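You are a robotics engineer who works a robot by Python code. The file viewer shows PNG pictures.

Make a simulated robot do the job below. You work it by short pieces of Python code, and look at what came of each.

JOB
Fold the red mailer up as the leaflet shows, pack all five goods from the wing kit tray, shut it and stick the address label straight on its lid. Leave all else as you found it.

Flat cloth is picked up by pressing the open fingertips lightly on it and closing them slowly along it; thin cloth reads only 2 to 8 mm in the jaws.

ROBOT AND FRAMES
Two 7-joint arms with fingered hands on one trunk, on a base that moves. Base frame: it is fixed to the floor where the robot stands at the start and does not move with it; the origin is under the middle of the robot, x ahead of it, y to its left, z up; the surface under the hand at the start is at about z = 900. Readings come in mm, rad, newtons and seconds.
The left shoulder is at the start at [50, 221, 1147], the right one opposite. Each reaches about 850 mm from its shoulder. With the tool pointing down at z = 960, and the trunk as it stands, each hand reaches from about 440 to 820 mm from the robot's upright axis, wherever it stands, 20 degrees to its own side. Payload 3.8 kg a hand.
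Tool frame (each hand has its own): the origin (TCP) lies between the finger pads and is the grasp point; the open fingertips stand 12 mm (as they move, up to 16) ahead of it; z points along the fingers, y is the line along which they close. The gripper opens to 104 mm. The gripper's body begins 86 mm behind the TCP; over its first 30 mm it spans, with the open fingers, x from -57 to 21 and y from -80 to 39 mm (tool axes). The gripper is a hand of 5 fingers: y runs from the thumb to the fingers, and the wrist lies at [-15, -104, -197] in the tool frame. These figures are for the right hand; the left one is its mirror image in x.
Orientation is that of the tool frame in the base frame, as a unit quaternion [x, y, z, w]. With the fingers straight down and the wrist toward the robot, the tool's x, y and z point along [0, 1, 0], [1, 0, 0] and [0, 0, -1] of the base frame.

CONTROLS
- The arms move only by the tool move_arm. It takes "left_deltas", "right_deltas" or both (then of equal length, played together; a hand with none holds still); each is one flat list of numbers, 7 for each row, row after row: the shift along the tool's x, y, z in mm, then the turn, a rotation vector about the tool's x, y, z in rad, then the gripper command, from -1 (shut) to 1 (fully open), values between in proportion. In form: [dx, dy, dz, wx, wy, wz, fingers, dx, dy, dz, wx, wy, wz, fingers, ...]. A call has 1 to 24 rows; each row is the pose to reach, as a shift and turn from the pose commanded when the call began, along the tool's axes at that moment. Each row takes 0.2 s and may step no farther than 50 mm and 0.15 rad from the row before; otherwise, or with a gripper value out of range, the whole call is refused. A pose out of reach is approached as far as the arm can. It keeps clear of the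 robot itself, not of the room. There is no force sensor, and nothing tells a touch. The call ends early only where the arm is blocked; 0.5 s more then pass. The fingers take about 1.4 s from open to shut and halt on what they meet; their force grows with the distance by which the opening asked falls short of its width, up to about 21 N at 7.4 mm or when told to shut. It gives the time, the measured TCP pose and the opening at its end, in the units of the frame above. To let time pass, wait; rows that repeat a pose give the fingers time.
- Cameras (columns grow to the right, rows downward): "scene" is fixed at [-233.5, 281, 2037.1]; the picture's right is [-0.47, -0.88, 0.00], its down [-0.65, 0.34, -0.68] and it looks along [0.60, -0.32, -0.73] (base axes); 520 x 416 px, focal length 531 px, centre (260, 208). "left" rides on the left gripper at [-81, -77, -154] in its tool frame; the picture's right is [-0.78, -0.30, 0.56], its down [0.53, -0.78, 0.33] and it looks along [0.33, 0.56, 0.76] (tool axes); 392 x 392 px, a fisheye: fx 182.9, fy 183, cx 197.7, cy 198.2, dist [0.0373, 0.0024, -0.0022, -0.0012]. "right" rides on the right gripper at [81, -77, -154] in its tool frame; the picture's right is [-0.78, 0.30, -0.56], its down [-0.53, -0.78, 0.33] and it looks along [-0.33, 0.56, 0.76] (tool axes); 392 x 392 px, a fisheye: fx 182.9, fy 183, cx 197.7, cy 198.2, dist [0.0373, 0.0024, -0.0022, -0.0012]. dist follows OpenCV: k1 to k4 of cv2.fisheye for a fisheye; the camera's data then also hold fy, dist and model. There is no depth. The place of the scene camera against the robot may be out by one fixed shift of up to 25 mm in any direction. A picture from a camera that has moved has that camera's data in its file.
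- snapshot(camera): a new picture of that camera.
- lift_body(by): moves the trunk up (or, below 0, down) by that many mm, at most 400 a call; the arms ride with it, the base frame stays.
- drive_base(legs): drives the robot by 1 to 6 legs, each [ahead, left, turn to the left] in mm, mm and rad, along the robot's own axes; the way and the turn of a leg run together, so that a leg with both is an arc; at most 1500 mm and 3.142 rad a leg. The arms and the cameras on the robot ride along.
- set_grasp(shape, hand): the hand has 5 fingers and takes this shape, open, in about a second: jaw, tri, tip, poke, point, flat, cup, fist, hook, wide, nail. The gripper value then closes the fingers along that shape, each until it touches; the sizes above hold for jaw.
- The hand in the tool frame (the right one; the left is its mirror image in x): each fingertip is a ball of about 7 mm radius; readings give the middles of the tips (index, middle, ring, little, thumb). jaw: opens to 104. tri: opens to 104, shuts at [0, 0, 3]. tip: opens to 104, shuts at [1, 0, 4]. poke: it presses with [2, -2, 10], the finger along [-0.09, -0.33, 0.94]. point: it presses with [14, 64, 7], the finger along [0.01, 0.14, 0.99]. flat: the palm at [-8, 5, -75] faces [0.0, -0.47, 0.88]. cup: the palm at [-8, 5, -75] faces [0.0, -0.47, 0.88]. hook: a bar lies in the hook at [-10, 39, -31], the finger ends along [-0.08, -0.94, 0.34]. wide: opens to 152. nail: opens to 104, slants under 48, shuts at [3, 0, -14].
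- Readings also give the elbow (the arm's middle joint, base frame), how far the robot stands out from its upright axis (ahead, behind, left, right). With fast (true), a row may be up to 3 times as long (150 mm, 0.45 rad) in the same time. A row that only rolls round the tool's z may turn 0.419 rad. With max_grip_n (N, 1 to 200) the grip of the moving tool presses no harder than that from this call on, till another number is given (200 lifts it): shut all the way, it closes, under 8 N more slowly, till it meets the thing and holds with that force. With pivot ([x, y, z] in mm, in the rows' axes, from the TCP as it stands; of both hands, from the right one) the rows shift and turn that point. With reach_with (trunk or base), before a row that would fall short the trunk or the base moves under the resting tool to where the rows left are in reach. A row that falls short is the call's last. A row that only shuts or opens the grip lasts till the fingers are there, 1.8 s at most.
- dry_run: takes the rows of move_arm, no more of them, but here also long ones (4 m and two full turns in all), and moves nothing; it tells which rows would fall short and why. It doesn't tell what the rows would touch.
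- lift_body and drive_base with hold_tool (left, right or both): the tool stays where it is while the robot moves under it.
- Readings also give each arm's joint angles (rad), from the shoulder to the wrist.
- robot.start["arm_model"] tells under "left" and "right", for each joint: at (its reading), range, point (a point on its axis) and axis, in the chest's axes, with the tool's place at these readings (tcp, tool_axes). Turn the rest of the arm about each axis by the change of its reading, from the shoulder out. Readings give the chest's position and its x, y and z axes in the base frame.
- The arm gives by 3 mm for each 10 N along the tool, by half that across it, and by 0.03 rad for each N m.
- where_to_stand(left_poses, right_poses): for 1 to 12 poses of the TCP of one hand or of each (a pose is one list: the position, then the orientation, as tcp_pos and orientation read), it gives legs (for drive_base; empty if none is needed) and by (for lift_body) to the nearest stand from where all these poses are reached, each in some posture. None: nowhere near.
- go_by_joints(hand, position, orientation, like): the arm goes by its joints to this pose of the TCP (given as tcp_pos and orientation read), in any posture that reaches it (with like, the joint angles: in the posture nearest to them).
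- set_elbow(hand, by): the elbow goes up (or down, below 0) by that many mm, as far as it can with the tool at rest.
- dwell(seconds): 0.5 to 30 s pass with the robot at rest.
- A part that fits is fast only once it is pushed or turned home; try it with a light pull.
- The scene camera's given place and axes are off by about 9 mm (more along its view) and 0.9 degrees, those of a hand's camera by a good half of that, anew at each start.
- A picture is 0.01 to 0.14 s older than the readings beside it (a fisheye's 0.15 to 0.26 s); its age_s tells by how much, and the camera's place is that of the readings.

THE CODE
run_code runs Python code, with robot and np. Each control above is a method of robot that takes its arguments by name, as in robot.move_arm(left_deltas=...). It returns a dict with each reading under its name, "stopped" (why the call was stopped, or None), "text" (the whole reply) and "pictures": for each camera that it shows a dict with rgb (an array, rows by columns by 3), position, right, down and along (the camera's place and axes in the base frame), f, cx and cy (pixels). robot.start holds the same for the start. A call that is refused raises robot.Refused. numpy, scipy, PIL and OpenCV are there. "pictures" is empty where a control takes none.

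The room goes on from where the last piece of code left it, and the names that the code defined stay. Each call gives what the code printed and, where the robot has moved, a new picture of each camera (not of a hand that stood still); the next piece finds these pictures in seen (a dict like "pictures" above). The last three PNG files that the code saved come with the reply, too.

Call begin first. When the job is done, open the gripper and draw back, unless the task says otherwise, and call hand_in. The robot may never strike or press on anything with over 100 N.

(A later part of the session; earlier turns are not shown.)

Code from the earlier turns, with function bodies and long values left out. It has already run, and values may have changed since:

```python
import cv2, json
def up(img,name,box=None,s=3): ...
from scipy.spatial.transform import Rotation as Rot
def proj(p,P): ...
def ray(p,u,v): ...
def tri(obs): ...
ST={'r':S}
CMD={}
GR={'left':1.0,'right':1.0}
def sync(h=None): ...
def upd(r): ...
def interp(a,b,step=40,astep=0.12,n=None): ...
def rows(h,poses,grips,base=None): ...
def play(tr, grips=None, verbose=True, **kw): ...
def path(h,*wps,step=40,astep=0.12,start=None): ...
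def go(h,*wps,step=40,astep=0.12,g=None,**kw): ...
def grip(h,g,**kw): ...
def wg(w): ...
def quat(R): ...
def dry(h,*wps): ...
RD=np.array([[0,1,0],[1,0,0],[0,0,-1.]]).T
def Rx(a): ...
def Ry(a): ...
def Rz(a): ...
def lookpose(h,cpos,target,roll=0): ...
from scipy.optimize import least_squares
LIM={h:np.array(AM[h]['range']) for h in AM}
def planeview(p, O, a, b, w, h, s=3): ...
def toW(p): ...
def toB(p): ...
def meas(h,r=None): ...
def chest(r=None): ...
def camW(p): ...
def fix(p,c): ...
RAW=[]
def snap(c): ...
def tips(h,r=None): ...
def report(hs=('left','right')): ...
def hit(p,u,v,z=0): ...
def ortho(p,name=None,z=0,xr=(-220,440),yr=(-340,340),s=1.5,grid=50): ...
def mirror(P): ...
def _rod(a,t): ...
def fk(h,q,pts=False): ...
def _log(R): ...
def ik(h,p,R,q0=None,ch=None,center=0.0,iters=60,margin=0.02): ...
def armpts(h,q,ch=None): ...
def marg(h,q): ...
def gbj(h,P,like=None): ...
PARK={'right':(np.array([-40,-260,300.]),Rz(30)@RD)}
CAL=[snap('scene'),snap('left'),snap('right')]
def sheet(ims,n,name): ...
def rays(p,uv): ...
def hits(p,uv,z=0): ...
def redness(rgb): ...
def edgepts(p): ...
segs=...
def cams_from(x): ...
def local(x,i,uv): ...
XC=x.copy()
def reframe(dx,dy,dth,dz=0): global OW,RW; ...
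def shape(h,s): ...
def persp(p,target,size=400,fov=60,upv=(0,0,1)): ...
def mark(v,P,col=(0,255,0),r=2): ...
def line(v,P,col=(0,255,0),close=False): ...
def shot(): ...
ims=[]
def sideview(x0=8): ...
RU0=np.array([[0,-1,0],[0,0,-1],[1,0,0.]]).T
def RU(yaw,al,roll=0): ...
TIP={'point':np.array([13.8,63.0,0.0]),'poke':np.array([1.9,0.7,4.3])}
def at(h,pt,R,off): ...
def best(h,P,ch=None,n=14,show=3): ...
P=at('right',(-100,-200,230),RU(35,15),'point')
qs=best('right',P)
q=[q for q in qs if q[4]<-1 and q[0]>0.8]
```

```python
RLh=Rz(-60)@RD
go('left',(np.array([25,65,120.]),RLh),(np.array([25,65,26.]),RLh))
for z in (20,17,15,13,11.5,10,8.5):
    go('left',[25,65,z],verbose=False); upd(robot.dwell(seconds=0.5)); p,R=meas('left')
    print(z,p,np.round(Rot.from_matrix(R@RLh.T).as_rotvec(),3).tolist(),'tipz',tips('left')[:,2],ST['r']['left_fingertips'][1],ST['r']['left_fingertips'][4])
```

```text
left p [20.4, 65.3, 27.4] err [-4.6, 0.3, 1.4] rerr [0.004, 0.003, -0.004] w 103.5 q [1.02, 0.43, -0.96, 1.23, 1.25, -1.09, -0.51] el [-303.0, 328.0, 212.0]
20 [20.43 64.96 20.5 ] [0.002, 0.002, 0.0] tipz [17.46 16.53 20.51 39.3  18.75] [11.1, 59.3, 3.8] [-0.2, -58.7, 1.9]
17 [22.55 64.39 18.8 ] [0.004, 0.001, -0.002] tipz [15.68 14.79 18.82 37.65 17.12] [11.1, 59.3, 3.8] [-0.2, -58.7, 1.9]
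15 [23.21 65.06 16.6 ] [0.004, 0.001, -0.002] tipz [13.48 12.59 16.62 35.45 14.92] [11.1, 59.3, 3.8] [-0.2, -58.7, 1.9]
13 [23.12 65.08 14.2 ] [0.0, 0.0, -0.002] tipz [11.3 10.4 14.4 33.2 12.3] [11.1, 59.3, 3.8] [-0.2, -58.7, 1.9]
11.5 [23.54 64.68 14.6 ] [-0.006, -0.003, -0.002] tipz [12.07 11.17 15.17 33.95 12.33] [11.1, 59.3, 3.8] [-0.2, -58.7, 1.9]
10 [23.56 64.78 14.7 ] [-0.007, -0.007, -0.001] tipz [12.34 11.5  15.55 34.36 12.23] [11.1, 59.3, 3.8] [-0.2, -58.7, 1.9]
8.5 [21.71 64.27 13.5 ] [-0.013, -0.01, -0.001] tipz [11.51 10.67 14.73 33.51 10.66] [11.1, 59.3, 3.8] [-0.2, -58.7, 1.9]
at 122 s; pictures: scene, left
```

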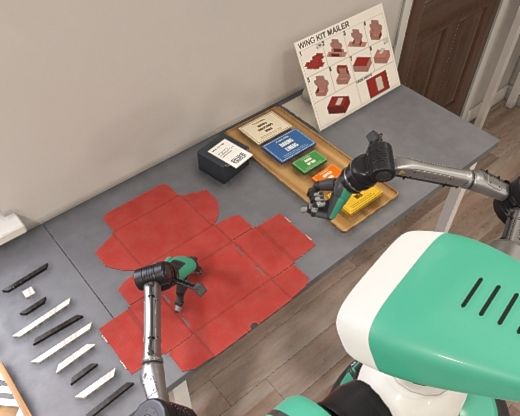

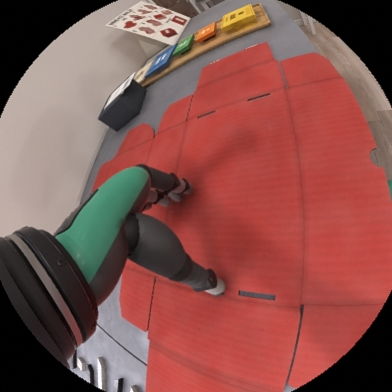

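```python
go('left',[25,65,10],verbose=False)
Rr=RU(30,8)
go('right',at('right',(-185,-60,100),Rr,'point'),at('right',(-178,-55,-10),Rr,'point'))
upd(robot.dwell(seconds=0.5)); print(tips('right')[0], ST['r']['right_fingertips'][0])
cr=snap('right'); cl=snap('left')
v=persp(cr,(-160,-55,0),600,50); mark(v,tips('right')[0]); line(v,[(-163.4,-123,1.5),(-163.4,123,1.5)]); line(v,[(-151.5,-300,0),(-151.5,-170,0)],(255,255,0))
w=persp(cl,(-160,-55,0),600,50); mark(w,tips('right')[0]); line(w,[(-163.4,-123,1.5),(-163.4,123,1.5)]); line(w,[(-151.5,-300,0),(-151.5,-170,0)],(255,255,0))
sheet([v['rgb'],w['rgb']],2,'a.png')
```

```text
STOP None | ['right hand out of reach, approached as far as the arm can: row 4 (row 4: joint 4 at its end (1 is at the shoulder); short by 33.0 mm and 0.017 rad)']
right p [-138.7, -110.9, 226.0] err [38.6, -72.2, 173.6] rerr [-0.033, 0.053, 0.043] w 0.0 q [1.23, 1.26, -1.12, 2.51, -2.02, 1.14, 0.71] el [-431.0, -483.0, 321.0]
[-141.3  -129.96  165.59] [14.7, 61.7, 0.0]
at 125 s; pictures: scene, right, a.png
```

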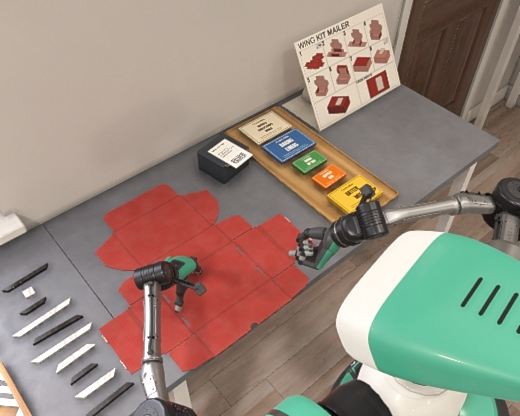

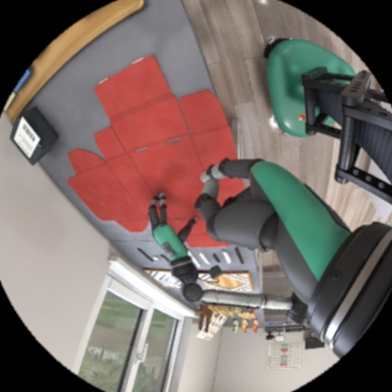

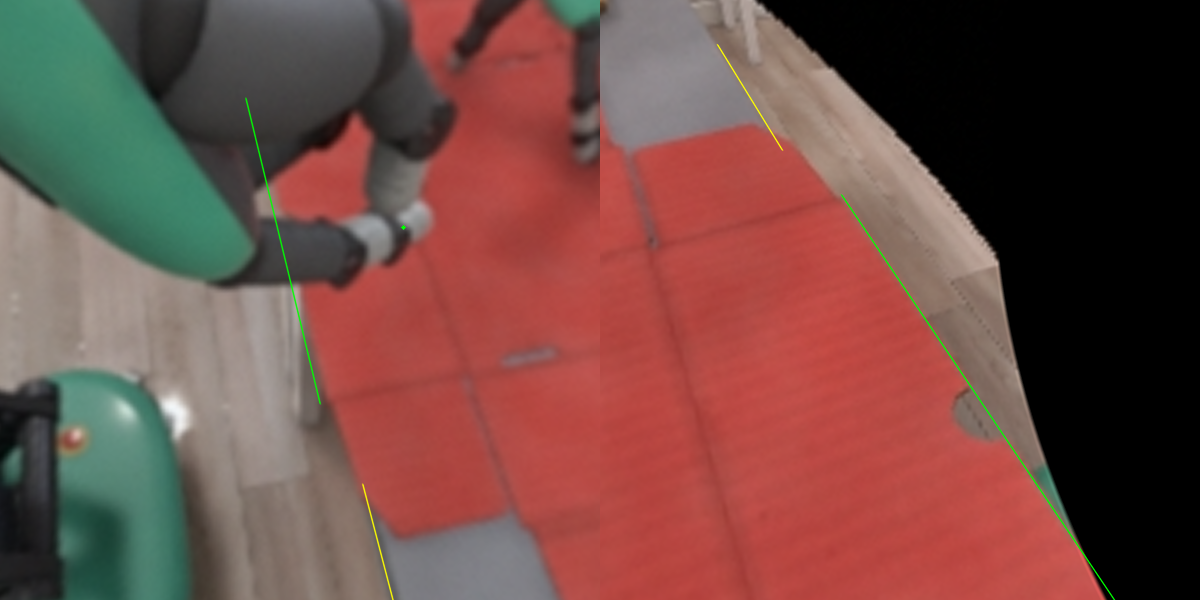

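```python
def check(h,ps,q0=None,ch=None,verbose=True):
    q=np.array(ST['r'][h+'_joint angles'] if q0 is None else q0); worst=(9,0,0); ok=True
    for i,P in enumerate(ps):
        q,e,er=ik(h,*P,q,ch,margin=0.0)
        m=np.minimum(q-LIM[h][:,0],LIM[h][:,1]-q)
        if m.min()<worst[0]: worst=(round(float(m.min()),2),int(m.argmin())+1,i)
        if e>3 or er>0.03:
            ok=False
            if verbose: print('  IK fail',h,'row',i,'of',len(ps),'e %.0f %.2f'%(e,er),np.round(q,2).tolist())
            break
    if verbose: print('  check',h,ok,'margin,joint,row',worst,'q end',np.round(q,2).tolist())
    return ok,q
class Unreach(Exception): pass
def pre(tr):
    n=max(len(v) for v in tr.values()); idx=sorted(set(np.linspace(0,n-1,min(n,24)).round().astype(int)))
    a={h+'_deltas':rows(h,[v[min(i,len(v)-1)] for i in idx],[GR[h]]*len(idx)) for h,v in tr.items()}
    t=robot.dry_run(**a)['text']
    if 'every row is in reach' not in t: raise Unreach(t[:600])
def go(h,*wps,step=40,astep=0.12,g=None,chk=True,**kw):
    tr={h:path(h,*wps,step=step,astep=astep)}
    if chk and len(tr[h])>1: pre(tr)
    ok=play(tr,None if g is None else {h:g},**kw)
    if not ok: raise Unreach('stopped')
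    return ok
W1=[at('right',(-120,-70,60),Rr,'point'),at('right',(-176,-55,25),Rr,'point'),at('right',(-176,-55,-10),Rr,'point')]
check('right',path('right',*W1))
go('right',*W1)
upd(robot.dwell(seconds=0.5)); print(tips('right')[0], ST['r']['right_fingertips'][0])
cr=snap('right'); cl=snap('left')
v=persp(cr,(-160,-55,0),600,50); mark(v,tips('right')[0]); line(v,[(-163.4,-123,1.5),(-163.4,123,1.5)]); line(v,[(-151.5,-300,0),(-151.5,-170,0)],(255,255,0))
w=persp(cl,(-160,-55,0),600,50); mark(w,tips('right')[0]); line(w,[(-163.4,-123,1.5),(-163.4,123,1.5)]); line(w,[(-151.5,-300,0),(-151.5,-170,0)],(255,255,0))
sheet([v['rgb'],w['rgb']],2,'a.png')
```

```text
IK fail right row 5 of 6 e 7 0.04 [0.98, 0.97, -1.57, 2.4, -2.86, 1.06, 1.12]
  check right False margin,joint,row (0.0, 5, 4) q end [0.98, 0.97, -1.57, 2.4, -2.86, 1.06, 1.12]
Traceback (most recent call last):
  File "code23", line 28, in <module>
    go('right',*W1)
    ~~^^^^^^^^^^^^^
  File "code23", line 22, in go
    if chk and len(tr[h])>1: pre(tr)
                             ~~~^^^^
  File "code23", line 19, in pre
    if 'every row is in reach' not in t: raise Unreach(t[:600])
                                         ^^^^^^^^^^^^^^^^^^^^^^
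Unreach: right hand would fall short: row 6 (row 6: joint 5 at its end (1 is at the shoulder); short by 30.0 mm and 0.0 rad; another posture of the arm reaches the last pose; with reach_with the robot looks for a place from which the rows are in reach)
right fingertips at the last pose, as now bent (base frame): [[349.0, -78.0, 891.0], [298.0, -92.0, 967.0], [284.0, -85.0, 971.0], [273.0, -79.0, 972.0], [335.0, -97.0, 925.0]]
at 125 s; pictures: scene
```

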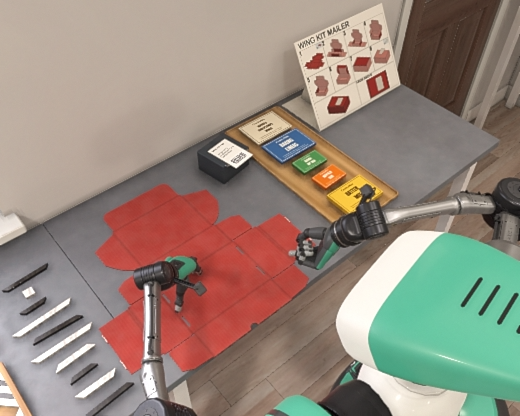

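```python
Rr=RU(52,10,10)
W1=[at('right',(-120,-70,70),Rr,'point'),at('right',(-176,-55,25),Rr,'point'),at('right',(-176,-55,-10),Rr,'point')]
check('right',path('right',*W1))
go('right',*W1)
upd(robot.dwell(seconds=0.5)); print(tips('right')[0], ST['r']['right_fingertips'][0])
cr=snap('right'); cl=snap('left')
v=persp(cr,(-160,-55,0),600,50); mark(v,tips('right')[0]); line(v,[(-163.4,-123,1.5),(-163.4,123,1.5)]); line(v,[(-151.5,-300,0),(-151.5,-170,0)],(255,255,0))
w=persp(cl,(-160,-55,0),600,50); mark(w,tips('right')[0]); line(w,[(-163.4,-123,1.5),(-163.4,123,1.5)]); line(w,[(-151.5,-300,0),(-151.5,-170,0)],(255,255,0))
sheet([v['rgb'],w['rgb']],2,'a.png')
```

```text
check right True margin,joint,row (0.09, 4, 0) q end [0.89, 1.15, -1.37, 2.28, -2.2, 0.65, 0.39]
right p [-171.6, -45.3, 51.5] err [-0.4, -0.8, -2.0] rerr [0.002, -0.002, 0.004] w 0.0 q [0.84, 1.15, -1.33, 2.28, -2.2, 0.65, 0.37] el [-435.0, -467.0, 252.0]
[-175.65  -56.54  -10.65] [14.7, 61.7, 0.0]
at 127 s; pictures: scene, right, a.png
```

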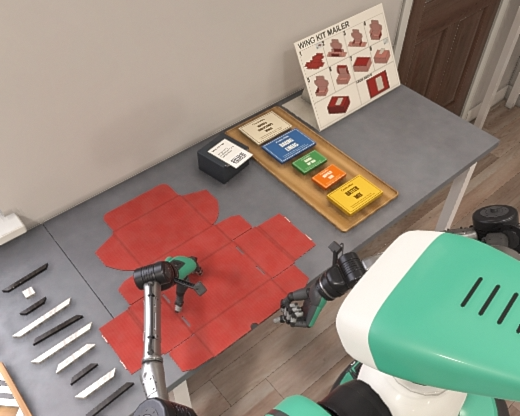

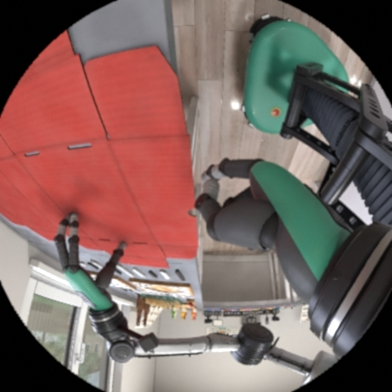

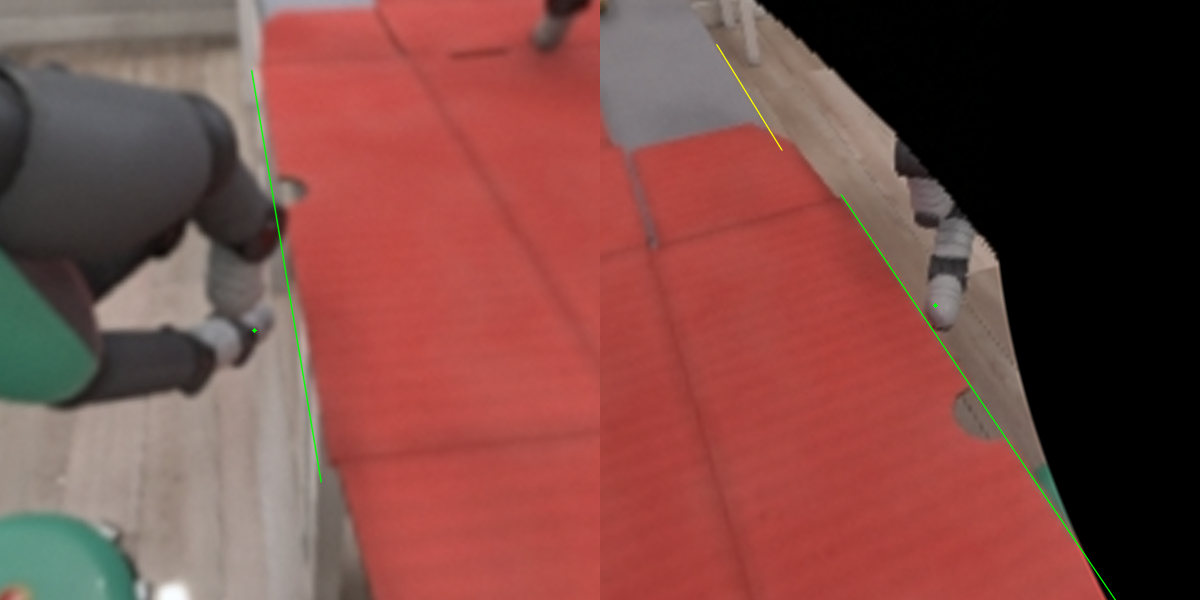

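```python
def conv(p,dx,dy,dth):
    q=dict(p); Rm=Rz(dth); q['position']=Rm.T@(p['position']-[dx,dy,0])
    for k in ('right','down','along'): q[k]=Rm.T@p[k]
    return q
CAL2=[conv(p,XC[18],XC[19],XC[20]) for p in CAL]
print([p['name'] for p in RAW[-6:]])
CAL2+=[RAW[-4],RAW[-3],RAW[-2]]
EP2=[edgepts(p) for p in CAL2]; N=len(CAL2)
def cam_i(x,i):
    p=fix(CAL2[i],CAL2[i]['name']); e=x[29+6*i:35+6*i]
    C=np.stack([p['right'],p['down'],p['along']],1); C2=C@Rot.from_rotvec(e[:3]*1e-3).as_matrix(); p['position']=p['position']+e[3:]; p['right'],p['down'],p['along']=C2.T
    return p
def local(x,i,uv):
    p=cam_i(x,i); H=hits(p,uv,x[21]); Q=(H-[x[18],x[19],0])@Rz(x[20]); return Q,np.linalg.norm(H-p['position'],axis=1)/p['f']
x=np.r_[XC,np.zeros(6*N)]; x[18:21]=0
for tol in (12,5,3):
    cams_from(x); AS=[]
    for i in range(N):
        Q,_=local(x,i,EP2[i]); idx=[];ax=[];sg=[];pi=[]
        for a_,s_,k,lo,hi,ab in segs:
            o=np.abs(Q[:,1-a_]) if ab else Q[:,1-a_]; sgn=np.sign(Q[:,a_]) if s_==0 else np.full(len(Q),s_)
            m=np.where((o>lo)&(o<hi)&(np.abs(Q[:,a_]*sgn-x[22+k])<tol))[0]
            idx+=list(m);ax+=[a_]*len(m);sg+=list(sgn[m]);pi+=[k]*len(m)
        AS.append((np.array(idx,int),np.array(ax,int),np.array(sg),np.array(pi,int)))
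    def res(x,split=False):
        cams_from(x); out=[]
        for i,(idx,ax,sg,pi) in enumerate(AS):
            Q,sc_=local(x,i,EP2[i][idx]); out.append((Q[np.arange(len(idx)),ax]*sg-x[22+pi])/sc_*0.7)
        if split: return out
        pr=np.r_[x[0:3]/16,x[3:6]/18,x[6:9]/7,x[9:12]/3,x[12:15]/7,x[15:18]/3,(x[29:].reshape(-1,6)/[2.5,2.5,2.5,.9,.9,.9]).ravel()]
        return np.concatenate([np.sign(o)*np.sqrt(2*(np.sqrt(1+(o/0.4)**2)-1))*0.4 for o in out]+[pr])
    x=least_squares(res,x,max_nfev=12).x
print(x[:29],[round(float(np.std(o)/.7),2) for o in res(x,True)]); print(x[29:].reshape(-1,6))
cams_from(x); XC2=x.copy()
cr=fix(RAW[-2],'right'); cl=fix(RAW[-1],'left')
v=persp(cr,(-160,-55,0),600,50); mark(v,tips('right')[0]); line(v,[(-163.4,-123,1.5),(-163.4,123,1.5)]); line(v,[(-151.5,-300,0),(-151.5,-170,0)],(255,255,0))
w=persp(cl,(-160,-55,0),600,50); mark(w,tips('right')[0]); line(w,[(-163.4,-123,1.5),(-163.4,123,1.5)]); line(w,[(-151.5,-300,0),(-151.5,-170,0)],(255,255,0))
sheet([v['rgb'],w['rgb']],2,'a.png')
```

```text
['left', 'left', 'right', 'left', 'right', 'left']
[ -7.76   7.06  -4.52  -3.77  -6.21  -8.6    5.6    1.22   1.1   -0.75   0.75  -2.9   -7.02   8.5   -0.61  -3.71   2.73   1.94   0.63  -0.03  -0.07   3.68
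 163.   199.79  77.32 292.94 396.47 109.17 185.94] [0.19, 0.22, 0.19, 0.23, 0.24, 0.27, 0.28, 0.23, 0.31, 0.22, 0.21, 0.21, 0.22, 0.23, 0.26, 0.22, 0.27, 0.31]
[[-0.19  0.17 -0.11  0.    0.01  0.03]
 [-1.24  0.49  1.6  -0.1   0.59 -0.26]
 [ 1.1  -0.56  1.57 -0.41  0.28  0.47]
 [ 0.94  0.23  0.99  0.27  0.06 -0.24]
 [ 0.81  0.85  0.68  1.18  0.01 -0.97]
 [ 1.69  1.06 -1.07  0.42  0.06  0.49]
 [-0.54 -0.37 -0.81  0.5  -0.11 -0.97]
 [-0.95  0.6   0.49 -0.63 -0.24  0.22]
 [-1.07 -2.45 -0.33 -0.72  0.59  0.12]
 [-0.86  0.28 -1.37 -0.19  0.56 -0.05]
 [ 1.17 -0.33 -0.8   0.46 -0.07  0.2 ]
 [-0.91 -0.65  1.05  0.37 -0.05 -1.19]
 [ 1.51  0.76 -0.71  0.28 -0.45  0.37]
 [-0.03 -1.4   0.01 -0.26 -0.01  0.19]
 [-0.61  2.   -0.06 -0.9  -0.67  0.44]
 [-2.95  0.94 -0.01 -0.65  0.43  0.25]
 [ 1.67 -1.    0.42  0.29 -0.6   0.68]
 [ 0.08  0.79 -1.59  0.09 -0.4   0.22]]
at 127 s; pictures: a.png
```

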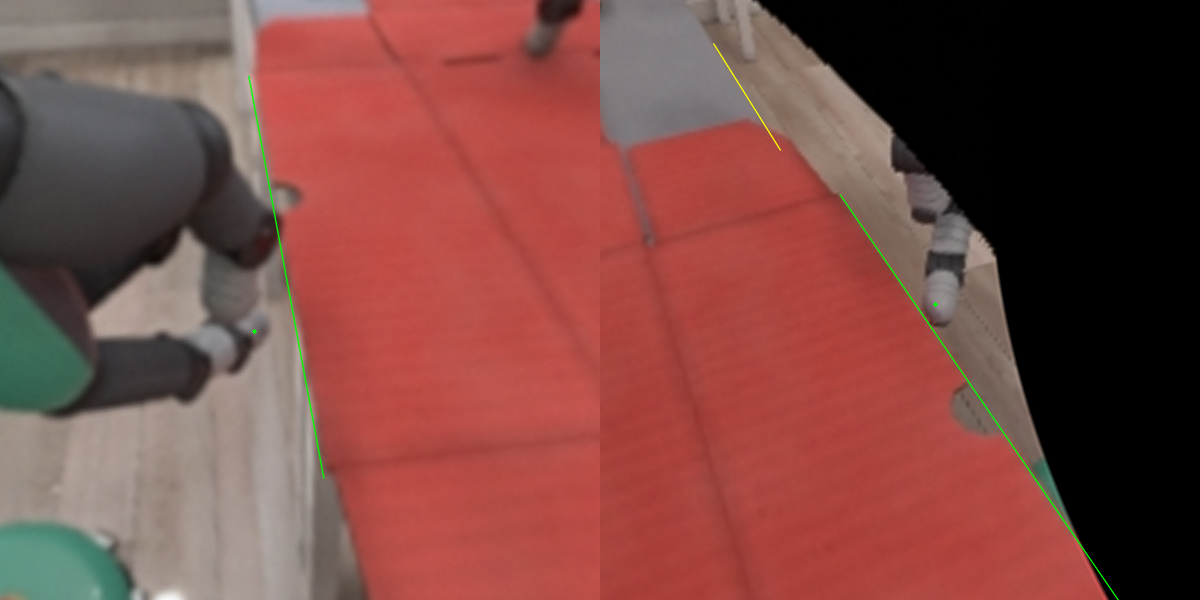

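```python
def fw(th,r=68,y=-55,off=8.5,H=(-81.5,2)):
    t=np.radians(th); return np.array([H[0]-r*np.cos(t)-off*np.sin(t),y,H[1]+r*np.sin(t)-off*np.cos(t)])
W=[(-160.5,-55,-10),(-160.5,-55,2),(-158,-55,11),fw(19,71),fw(30),fw(45)]
go('right',*[at('right',w,Rr,'point') for w in W],step=6)
print(tips('right')[0]); report(['left'])
```

```text
right p [-134.0, -45.7, 107.2] err [-3.2, -1.2, -0.3] rerr [-0.003, 0.011, 0.003] w 0.0 q [1.01, 1.11, -1.28, 2.24, -1.96, 0.78, 0.3] el [-413.0, -462.0, 271.0]
[-138.84  -56.14   43.55]
left p [23.3, 64.6, 16.5] err [-1.7, -0.4, 6.5] rerr [0.002, -0.002, 0.0] w 98.3 q [1.01, 0.42, -0.96, 1.19, 1.25, -1.07, -0.53] el [-303.0, 324.0, 209.0]
at 131 s; pictures: scene, right, left
```

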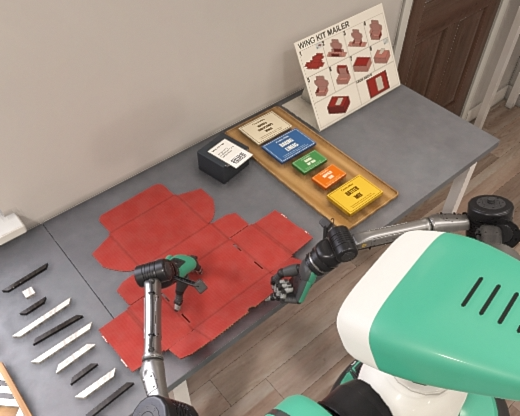

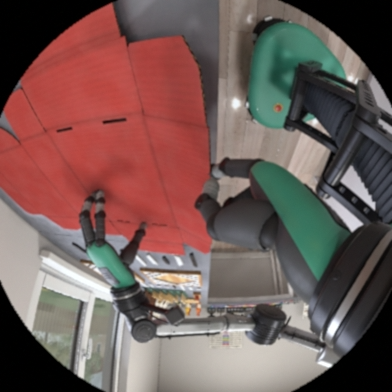

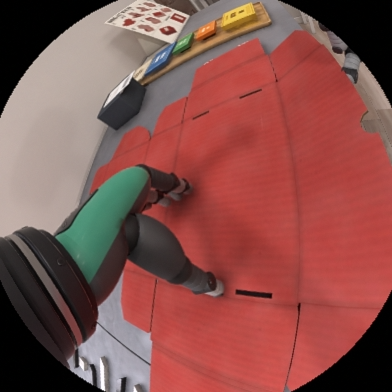

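```python
# mailer model: flat coordinates, hinges. angles in degrees, positive = folded up/inward
def my(P): return [(x,-y) for x,y in P][::-1]
earF=[(-84,123.5),(-84,200),(-146,200),(-158,178),(-160,123.5)]
earB=[(-x,y) for x,y in earF]
wing=[(165,114.5),(168,130),(178,148),(200,168),(232,186),(288,186),(313,120),(313,114.5)]
PAN={'base':(None,None,None,[(-81.5,-125),(-81.5,125),(81.5,125),(81.5,-125)]),
 'F':('base',(-81.5,0),(0,1,0),[(-81.5,-123.5),(-81.5,123.5),(-163,123.5),(-163,10),(-156,7),(-153,0),(-156,-7),(-163,-10),(-163,-123.5)]),
 'B':('base',(81.5,0),(0,-1,0),[(81.5,-123.5),(81.5,123.5),(162,123.5),(162,-123.5)]),
 'FL':('F',(0,123.5),(1,0,0),earF),'FR':('F',(0,-123.5),(-1,0,0),my(earF)),
 'BL':('B',(0,123.5),(1,0,0),earB),'BR':('B',(0,-123.5),(-1,0,0),my(earB)),
 'lid':('B',(162,0),(0,-1,0),[(162,-114.5),(162,114.5),(323.5,114.5),(323.5,-114.5)]),
 'T':('lid',(323.5,0),(0,-1,0),[(323.5,-109.2),(323.5,109.2),(381,109.2),(392,104),(396.5,93),(396.5,-93),(392,-104),(381,-109.2)]),
 'WL':('lid',(0,114.5),(1,0,0),wing),'WR':('lid',(0,-114.5),(-1,0,0),my(wing))}
for s_,sg in (('L',1),('R',-1)):
    PAN['O'+s_]=('base',(0,125*sg),(sg,0,0),[(-81.5,125*sg),(-81.5,206*sg),(81.5,206*sg),(81.5,125*sg)])
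    PAN['S'+s_]=('O'+s_,(0,206*sg),(sg,0,0),[(-78,206*sg),(-78,214*sg),(78,214*sg),(78,206*sg)])
    PAN['I'+s_]=('S'+s_,(0,214*sg),(sg,0,0),[(-78,214*sg),(-77,293*sg),(77,293*sg),(78,214*sg)])
BOX=dict(x=0.6,y=0,z=3.0,yaw=0,pitch=0,roll=0,**{k:0 for k in PAN if k!='base'})
def frames(b):
    F={'base':(Rz(b['yaw'])@Ry(b['pitch'])@Rx(b['roll']),np.array([b['x'],b['y'],b['z']],float))}
    for k,(par,c,ax,_) in PAN.items():
        if par is None: continue
        Rp,tp=F[par]; Rk=_rod(np.array(ax,float),np.radians(b[k])); c=np.array([c[0],c[1],0.])
        F[k]=(Rp@Rk,tp+Rp@(c-Rk@c))
    return F
def bp(b,k,pt,F=None):
    R,t=(F or frames(b))[k]; pt=np.array(pt,float)
    if pt.shape[-1]==2: pt=np.concatenate([pt,np.zeros(pt.shape[:-1]+(1,))],-1)
    return pt@R.T+t
def dense(P,st=8,close=True):
    P=np.array(P,float); Q=np.vstack([P,P[:1]]) if close else P; out=[]
    for a,b in zip(Q[:-1],Q[1:]):
        n=max(1,int(np.linalg.norm(b-a)/st)); out+=[a+(b-a)*i/n for i in range(n)]
    return np.array(out+[Q[-1]])
def scaled(p,s,box=None):
    q=dict(p); im=p['rgb']; x0=y0=0
    if box: x0,y0,x1,y1=box; im=im[y0:y1,x0:x1]
    q['rgb']=np.ascontiguousarray(cv2.resize(im,None,fx=s,fy=s,interpolation=cv2.INTER_CUBIC))
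    q['f']=p['f']*s; q['cx']=(p['cx']-x0+0.5)*s-0.5; q['cy']=(p['cy']-y0+0.5)*s-0.5
    if 'fy' in p: q['fy']=p['fy']*s
    return q
def overlay(v,b,keys=None,col=(0,255,255)):
    F=frames(b); ov=v['rgb'].copy()
    for k in keys or PAN:
        uv=proj(v,bp(b,k,dense(PAN[k][3]),F)); ok=(np.abs(uv)<5000).all(1)
        for i in range(len(uv)-1):
            if ok[i] and ok[i+1]: cv2.line(ov,tuple((uv[i]*8).round().astype(int).tolist()),tuple((uv[i+1]*8).round().astype(int).tolist()),col,1,cv2.LINE_AA,3)
    v['rgb']=cv2.addWeighted(v['rgb'],0.4,ov,0.6,0); return v
V={}
def snaps(cs=('scene','left','right'),wait=0.5):
    if wait: upd(robot.dwell(seconds=wait))
    for c in cs: V[c]=snap(c)
def show(b=None,name='a.png',cs=('scene','left','right'),keys=None,sbox=(80,150,340,410),size=560):
    ims=[]
    for c in cs:
        v=scaled(V[c],size/(sbox[2]-sbox[0]),sbox) if c=='scene' else scaled(V[c],size/392)
        if b: overlay(v,b,keys)
        ims.append(cv2.resize(v['rgb'],(size,size)))
    sheet(ims,len(ims),name)
snaps(); show(dict(BOX,F=45)); print(tips('left'))
```

```text
[[ 47.28  11.6   13.31]
 [ 62.51  18.64  11.66]
 [ 77.71  26.67  16.51]
 [ 89.01  36.58  35.37]
 [ -5.96 117.33  15.78]]
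at 132 s; pictures: scene, right, a.png
```

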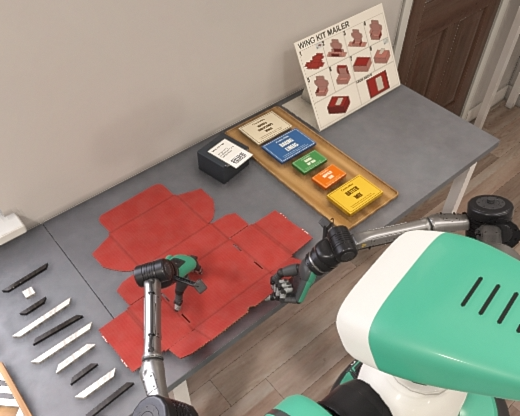

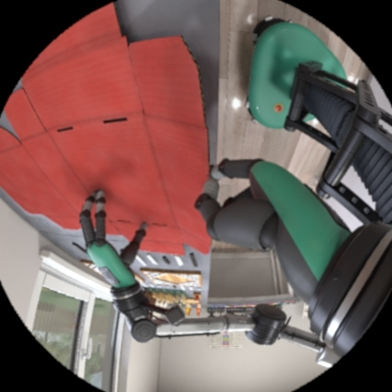

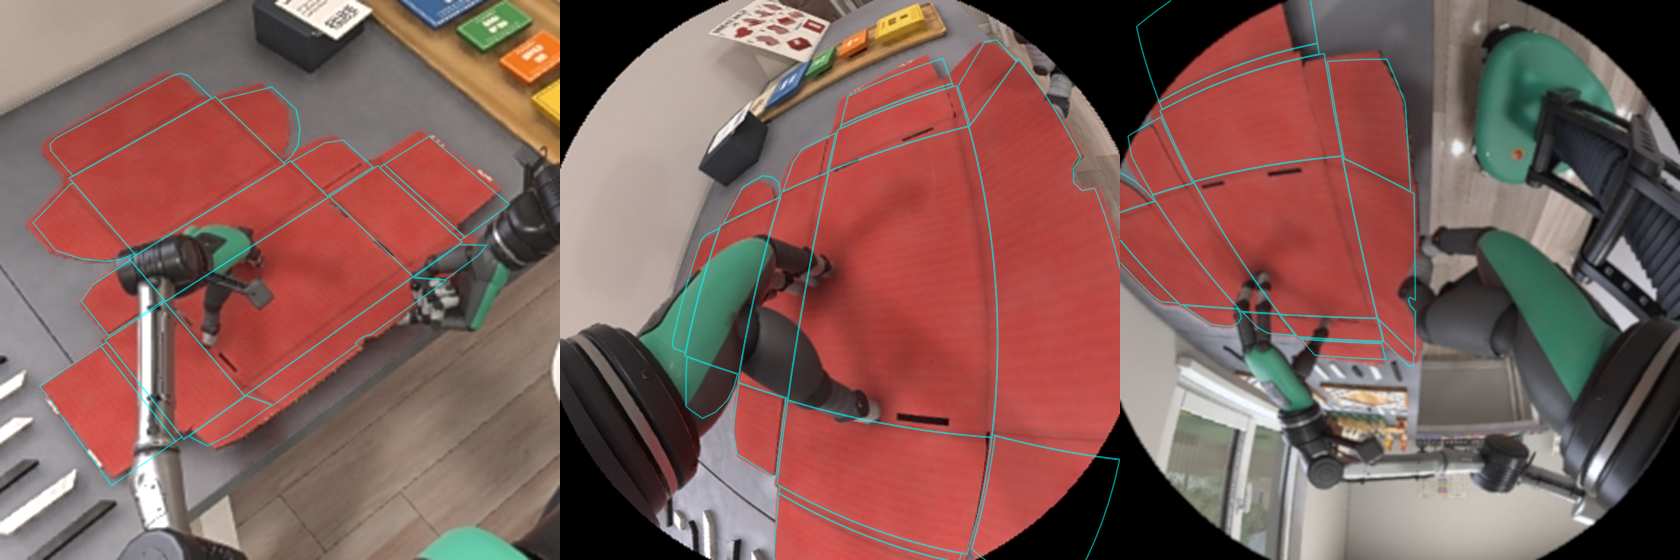

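```python
from scipy.spatial import cKDTree
SLOTS=[[(sx*28,sy*117.3),(sx*60,sy*117.3),(sx*60,sy*122.7),(sx*28,sy*122.7)] for sx in(1,-1) for sy in (1,-1)]
def edgepts2(p):
    rgb=p['rgb']; f=rgb.astype(np.float32)
    r=redness(rgb); sat=r/(f.max(2)+15); gb=np.abs(f[...,1]-f[...,2])/(f[...,0]+15)
    red=((sat>0.36)&(gb<0.16)).astype(np.uint8)
    s4=cv2.resize(np.where(gb<0.2,sat,0).astype(np.float32),None,fx=4,fy=4,interpolation=cv2.INTER_CUBIC)
    m=(s4>0.29).astype(np.uint8); n,lab,stt,_=cv2.connectedComponentsWithStats(m)
    m=np.isin(lab,[i for i in range(1,n) if stt[i,4]>16*120]).astype(np.uint8)
    cs,_=cv2.findContours(m,cv2.RETR_LIST,cv2.CHAIN_APPROX_NONE)
    pts=np.vstack([c[:,0] for c in cs if len(c)>60])[::6]; uv=(pts+0.5)/4-0.5
    bad=((f.max(2)<62)&(sat<0.2))|((f[...,1]-f[...,0])>25); bad=cv2.morphologyEx(bad.astype(np.uint8),cv2.MORPH_OPEN,np.ones((3,3)))
    bad=cv2.dilate(bad,np.ones((7,7)))
    ok=bad[np.clip(np.round(uv[:,1]).astype(int),0,f.shape[0]-1),np.clip(np.round(uv[:,0]).astype(int),0,f.shape[1]-1)]==0
    ok&=(uv.min(1)>3)&(uv[:,0]<f.shape[1]-4)&(uv[:,1]<f.shape[0]-4)
    return uv[ok]
DN={k:dense(PAN[k][3],6) for k in PAN}
def modelsegs(b,keys=None):
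    F=frames(b); A=[];B=[]
    for k in keys or PAN:
        P=bp(b,k,DN[k],F); A.append(P[:-1]);B.append(P[1:])
    return np.vstack(A),np.vstack(B)
def fit(b,free,cs=('scene','left','right'),clicks=(),tols=(10,6,3,2),sig=None,wsil=1.0,keys=None,verbose=True):
    b=dict(b); E={c:edgepts2(V[c]) for c in cs}; x0=np.array([b[k] for k in free],float); x=x0.copy()
    sg=np.array([(sig or {}).get(k,{'x':15,'y':15,'z':6,'yaw':5,'pitch':4,'roll':4}.get(k,25)) for k in free],float)
    for tol in tols:
        b.update(zip(free,x)); A,B=modelsegs(b,keys); AS={}
        for c in cs:
            a,bb=proj(V[c],A),proj(V[c],B); ok=np.where((np.abs(a)<3000).all(1)&(np.abs(bb)<3000).all(1))[0]
            T=np.linspace(0.1,0.9,4); mid=np.vstack([a[ok]*(1-t)+bb[ok]*t for t in T]); d,i=cKDTree(mid).query(E[c]); m=d<tol+0.7
            AS[c]=(E[c][m],ok[i[m]%len(ok)])
        def res(x):
            bb_=dict(b); bb_.update(zip(free,x)); A,B=modelsegs(bb_,keys); out=[]
            for c in cs:
                e,i=AS[c]; a,q=proj(V[c],A[i]),proj(V[c],B[i]); t=q-a; t/=np.linalg.norm(t,axis=1)[:,None]+1e-9
                r=(e-a)[:,0]*t[:,1]-(e-a)[:,1]*t[:,0]; s=tol/3
                out.append(wsil*0.4*np.sign(r)*s*np.sqrt(np.log1p((r/s)**2)))
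            F=frames(bb_)
            for c,k,pt,uv in clicks: out.append(2*(proj(V[c],bp(bb_,k,pt,F))-uv))
            return np.concatenate(out+[(x-x0)/sg])
        x=least_squares(res,x,max_nfev=15).x
    b.update(zip(free,[float(v) for v in x]))
    if verbose: print({k:round(b[k],1) for k in free},{c:(len(AS[c][0]),len(E[c])) for c in cs})
    return b
POSE=['x','y','z','yaw','pitch','roll']
b=fit(dict(BOX,F=38,yaw=1.5,z=8,pitch=3,roll=-2),POSE+['F','B','OL','OR','IR','IL','FL','FR','lid'])
show(b)
```

```text
{'x': 7.7, 'y': -0.9, 'z': 8.6, 'yaw': 1.9, 'pitch': 3.7, 'roll': -0.2, 'F': 26.0, 'B': 3.6, 'OL': 1.3, 'OR': -0.4, 'IR': 0.9, 'IL': -0.8, 'FL': 1.2, 'FR': 1.0, 'lid': 0.5} {'scene': (456, 1773), 'left': (466, 799), 'right': (300, 382)}
at 132 s; pictures: a.png
```

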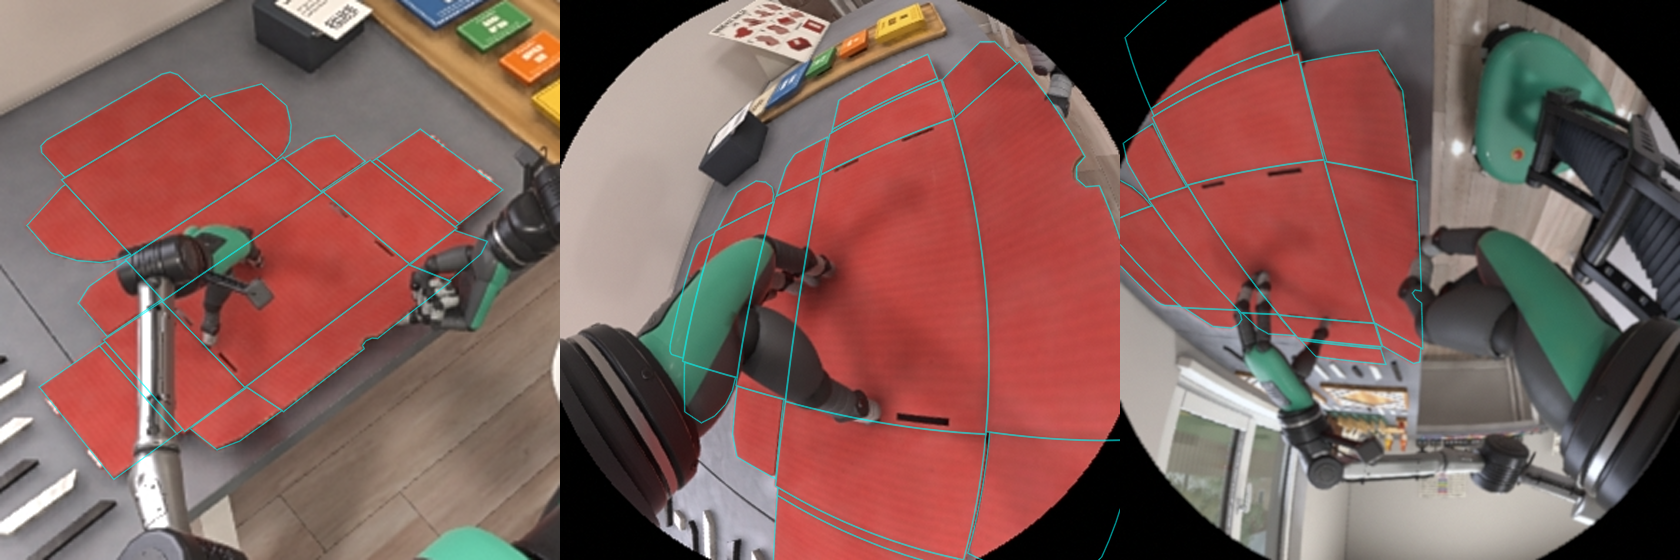

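```python
go('right',*[at('right',w,Rr,'point') for w in [(-146,-55,25),(-152,-55,14),(-180,-55,11)]],step=8)
snaps(); b=fit(dict(BOX,F=8,yaw=1.9,x=7),POSE+['F','B','OL','OR','FL','FR']); show(b); report()
```

```text
right p [-172.6, -43.0, 72.5] err [2.6, 1.5, -2.0] rerr [-0.0, 0.004, 0.003] w 96.0 q [0.88, 1.16, -1.31, 2.33, -2.17, 0.7, 0.39] el [-433.0, -471.0, 262.0]
{'x': 7.7, 'y': -1.7, 'z': 3.2, 'yaw': 2.1, 'pitch': -0.8, 'roll': -0.0, 'F': 9.3, 'B': -0.7, 'OL': 0.7, 'OR': 0.1, 'FL': 0.1, 'FR': 0.5} {'scene': (480, 1700), 'left': (487, 836), 'right': (314, 375)}
left p [24.0, 63.6, 14.2] err [-1.0, -1.4, 4.2] rerr [-0.011, -0.006, -0.001] w 100.3 q [1.0, 0.42, -0.96, 1.19, 1.26, -1.05, -0.54] el [-305.0, 325.0, 205.0]
right p [-172.8, -43.1, 72.4] err [2.4, 1.4, -2.1] rerr [0.001, 0.005, 0.004] w 96.0 q [0.88, 1.16, -1.31, 2.33, -2.16, 0.7, 0.39] el [-433.0, -471.0, 262.0]
at 135 s; pictures: scene, right, a.png
```

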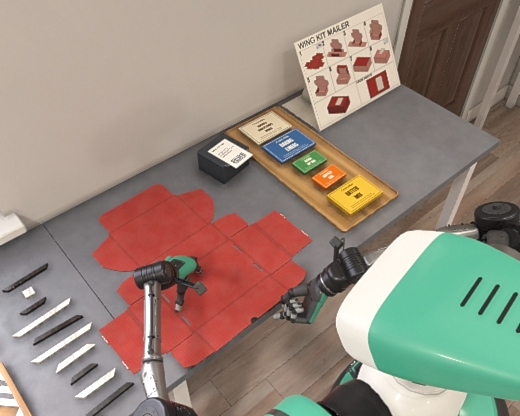

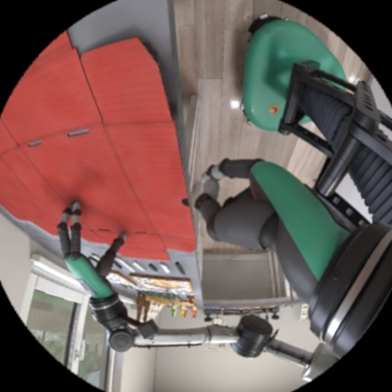

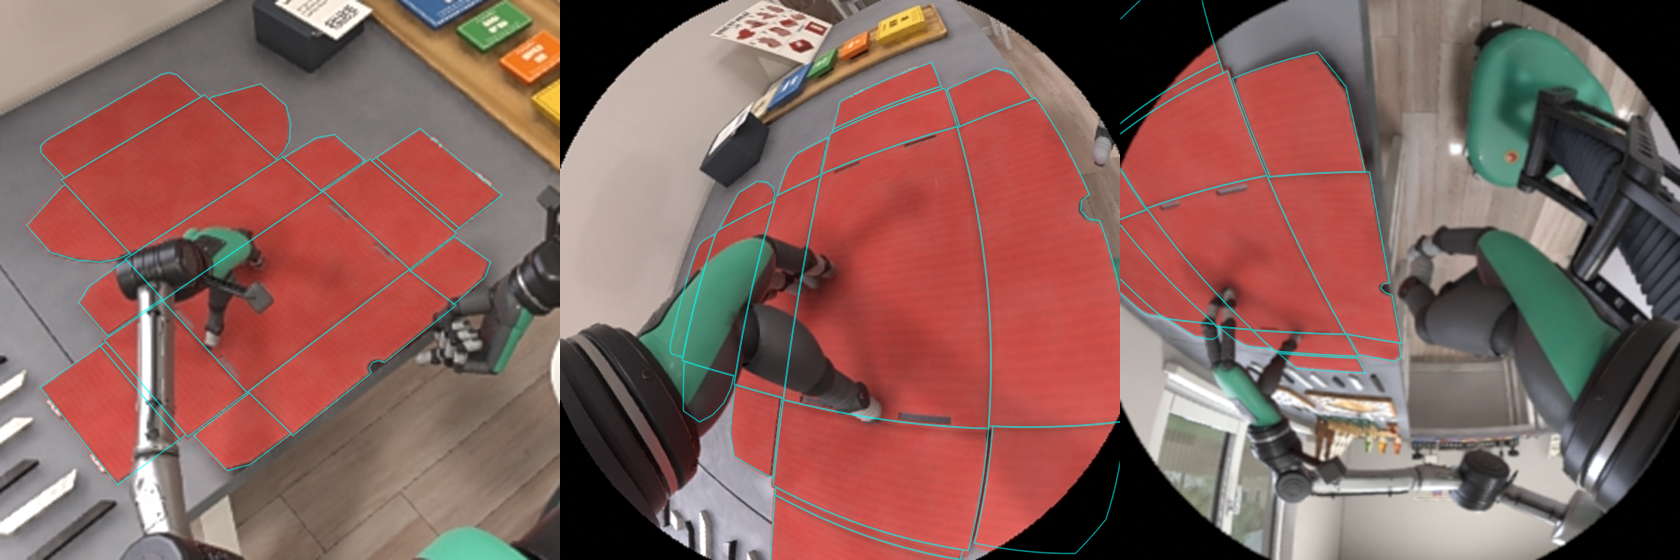

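```python
BOX=dict(b,pitch=0,roll=0,B=0,OL=0,OR=0,FL=0,FR=0,F=8.5)
e0=bp(BOX,'IR',(-77,-262)); print(e0)
Rs=RU(15,8,0)
W1=[at('right',(-165,-120,50),Rr,'point'),at('right',(-110,-262,50),Rs,'point'),at('right',(-80,-268,18),Rs,'point')]
check('right',path('right',*W1))
go('right',*W1)
for z in (14,12,11,10,9,8,7):
    go('right',at('right',(-80,-268,z),Rs,'point'),verbose=False); upd(robot.dwell(seconds=0.5)); p,R=meas('right')
    print(z,p-CMD['right'][0],np.round(Rot.from_matrix(R@Rs.T).as_rotvec(),3).tolist(),tips('right')[0],ST['r']['right_fingertips'][0])
```

```text
[ -59.61 -266.4     3.18]
  check right True margin,joint,row (0.12, 4, 5) q end [0.89, 1.41, -1.29, 2.22, -2.56, 0.7, 0.94]
right p [-74.2, -252.5, 78.9] err [0.9, -0.1, -1.5] rerr [0.002, -0.001, -0.002] w 96.0 q [0.83, 1.41, -1.23, 2.22, -2.57, 0.71, 0.94] el [-482.0, -496.0, 306.0]
14 [-0.41 -0.44 -1.49] [0.002, 0.001, -0.004] [ -81.17 -267.75   12.96] [13.1, 62.6, -0.5]
12 [-1.51  0.62 -0.19] [0.002, 0.001, -0.004] [ -82.27 -266.69   12.26] [13.1, 62.6, -0.5]
11 [-1.15  0.85 -0.19] [0.002, -0.001, -0.002] [ -81.76 -266.46   11.25] [13.1, 62.6, -0.5]
10 [-1.49  1.64  0.01] [0.002, 0.001, -0.004] [ -82.25 -265.67   10.46] [13.1, 62.6, -0.5]
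9 [-1.49  1.64  1.11] [0.002, 0.001, -0.004] [ -82.25 -265.67   10.56] [13.1, 62.6, -0.5]
8 [-1.22  1.48 -1.79] [0.002, 0.001, -0.004] [ -81.97 -265.83    6.66] [13.1, 62.6, -0.5]
7 [-1.53  0.52  0.21] [0.004, -0.001, -0.004] [ -82.17 -266.66    7.62] [13.1, 62.6, -0.5]
at 145 s; pictures: scene, right
```

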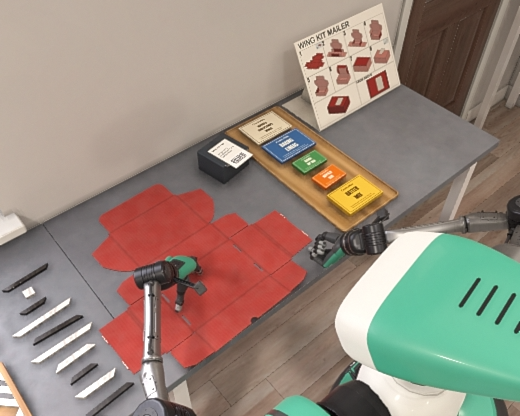

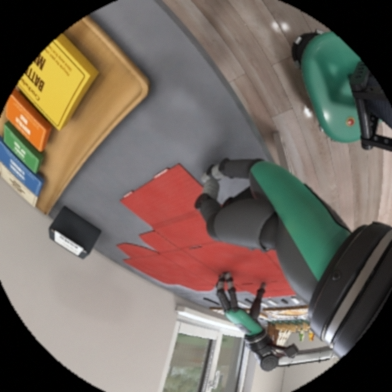

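```python
def fkW(h):
    c,C=chest(); p,R=fk(h,ST['r'][h+'_joint angles']); return c+C@p,C@R
for z in (9,7,6,5,4):
    go('right',at('right',(-80,-268,z),Rs,'point'),verbose=False); upd(robot.dwell(seconds=0.5)); p,R=meas('right')
    print(z,p-CMD['right'][0],fkW('right')[0]-CMD['right'][0],np.round(Rot.from_matrix(R@Rs.T).as_rotvec(),3).tolist(),tips('right')[0],ST['r']['right_fingertips'][0])
```

```text
9 [-0.16  0.22 -0.39] [-0.23 -0.37 -1.02] [0.002, -0.001, -0.002] [ -80.77 -267.08    9.05] [13.1, 62.6, -0.5]
7 [-0.4   0.99 -0.29] [-0.62  0.84 -1.99] [0.002, -0.001, -0.002] [ -81.01 -266.32    7.15] [13.1, 62.6, -0.5]
6 [-2.24  1.5  -1.29] [-0.9   0.96 -1.68] [0.003, 0.001, -0.001] [ -81.95 -266.64    5.64] [14.2, 62.0, 0.1]
5 [-1.84  0.49 -0.09] [-1.88  0.59  1.49] [0.002, -0.001, -0.002] [ -80.66 -267.38    6.54] [14.1, 61.2, 0.9]
4 [0.16 1.69 1.41] [-1.75  0.82  2.37] [-0.0, 0.001, -0.002] [ -79.8  -266.99    7.44] [14.5, 61.0, -0.3]
at 151 s; pictures: scene
```

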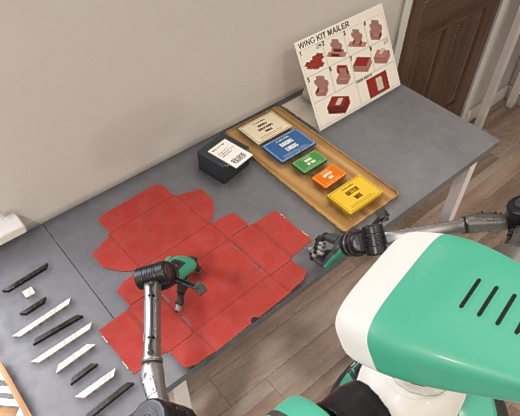

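```python
go('right',at('right',(-80,-268,5.5),Rs,'point'),at('right',(-56,-266,5.5),Rs,'point'),step=2)
print(tips('right')[0],ST['r']['right_fingertips'][0])
snaps(); b=fit(BOX,POSE+['F','OR','IR']); 
v=persp(V['right'],(-56,-266,5),560,40); overlay(v,b); w=persp(V['left'],(-56,-266,5),560,30); s_=scaled(V['scene'],8,(270,215,340,285))
sheet([v['rgb'],w['rgb'],s_['rgb']],3,'a.png')
```

```text
right p [-53.6, -249.2, 69.7] err [-2.5, 1.2, 1.8] rerr [-0.003, 0.011, -0.006] w 0.0 q [0.96, 1.34, -1.34, 2.14, -2.52, 0.71, 0.9] el [-464.0, -490.0, 297.0]
[ -58.69 -263.81    7.18] [12.9, 63.1, 0.9]
{'x': 9.2, 'y': -1.9, 'z': 4.8, 'yaw': 3.1, 'pitch': 0.0, 'roll': -0.1, 'F': 6.6, 'OR': -0.5, 'IR': 0.6} {'scene': (484, 1773), 'left': (454, 848), 'right': (295, 364)}
at 154 s; pictures: scene, right, a.png
```

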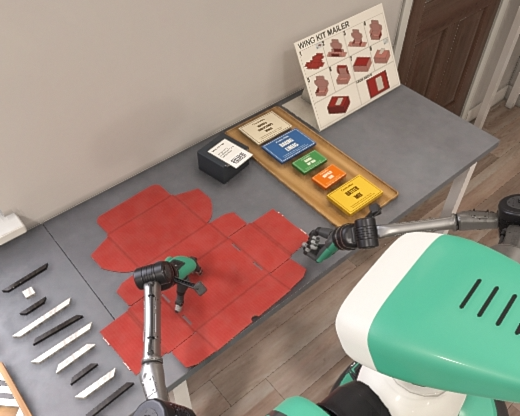

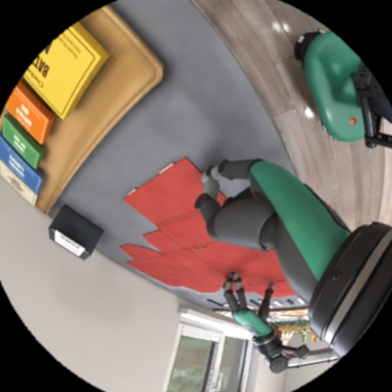

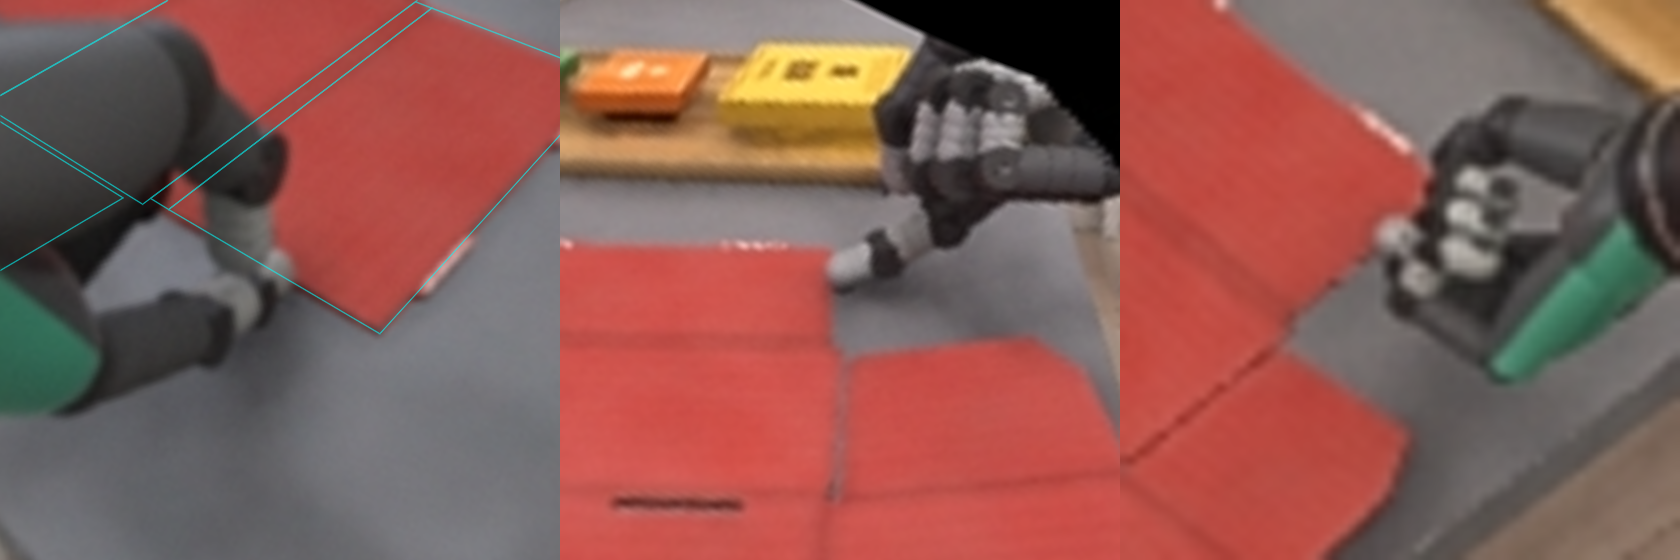

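```python
go('right',at('right',(-54,-266,8),Rs,'point'),at('right',(-51,-266,18),Rs,'point'),step=1.5)
print(tips('right')[0],ST['r']['right_fingertips'][0])
snaps(); b=fit(b,POSE+['F','OR','IR']); 
v=persp(V['right'],(-56,-266,5),560,40); overlay(v,b); w=persp(V['left'],(-56,-266,5),560,30); s_=scaled(V['scene'],8,(270,215,340,285))
sheet([v['rgb'],w['rgb'],s_['rgb']],3,'a.png')
```

```text
right p [-46.6, -250.3, 79.2] err [-0.5, 0.1, -1.2] rerr [0.002, -0.001, -0.002] w 96.0 q [0.97, 1.34, -1.32, 2.14, -2.5, 0.71, 0.89] el [-465.0, -491.0, 296.0]
[ -51.33 -266.04   17.37] [14.1, 62.4, 0.0]
{'x': 10.2, 'y': -3.0, 'z': 4.5, 'yaw': 3.8, 'pitch': -0.1, 'roll': -0.0, 'F': 7.2, 'OR': -0.4, 'IR': 1.0} {'scene': (479, 1700), 'left': (465, 850), 'right': (290, 393)}
at 157 s; pictures: scene, right, a.png
```

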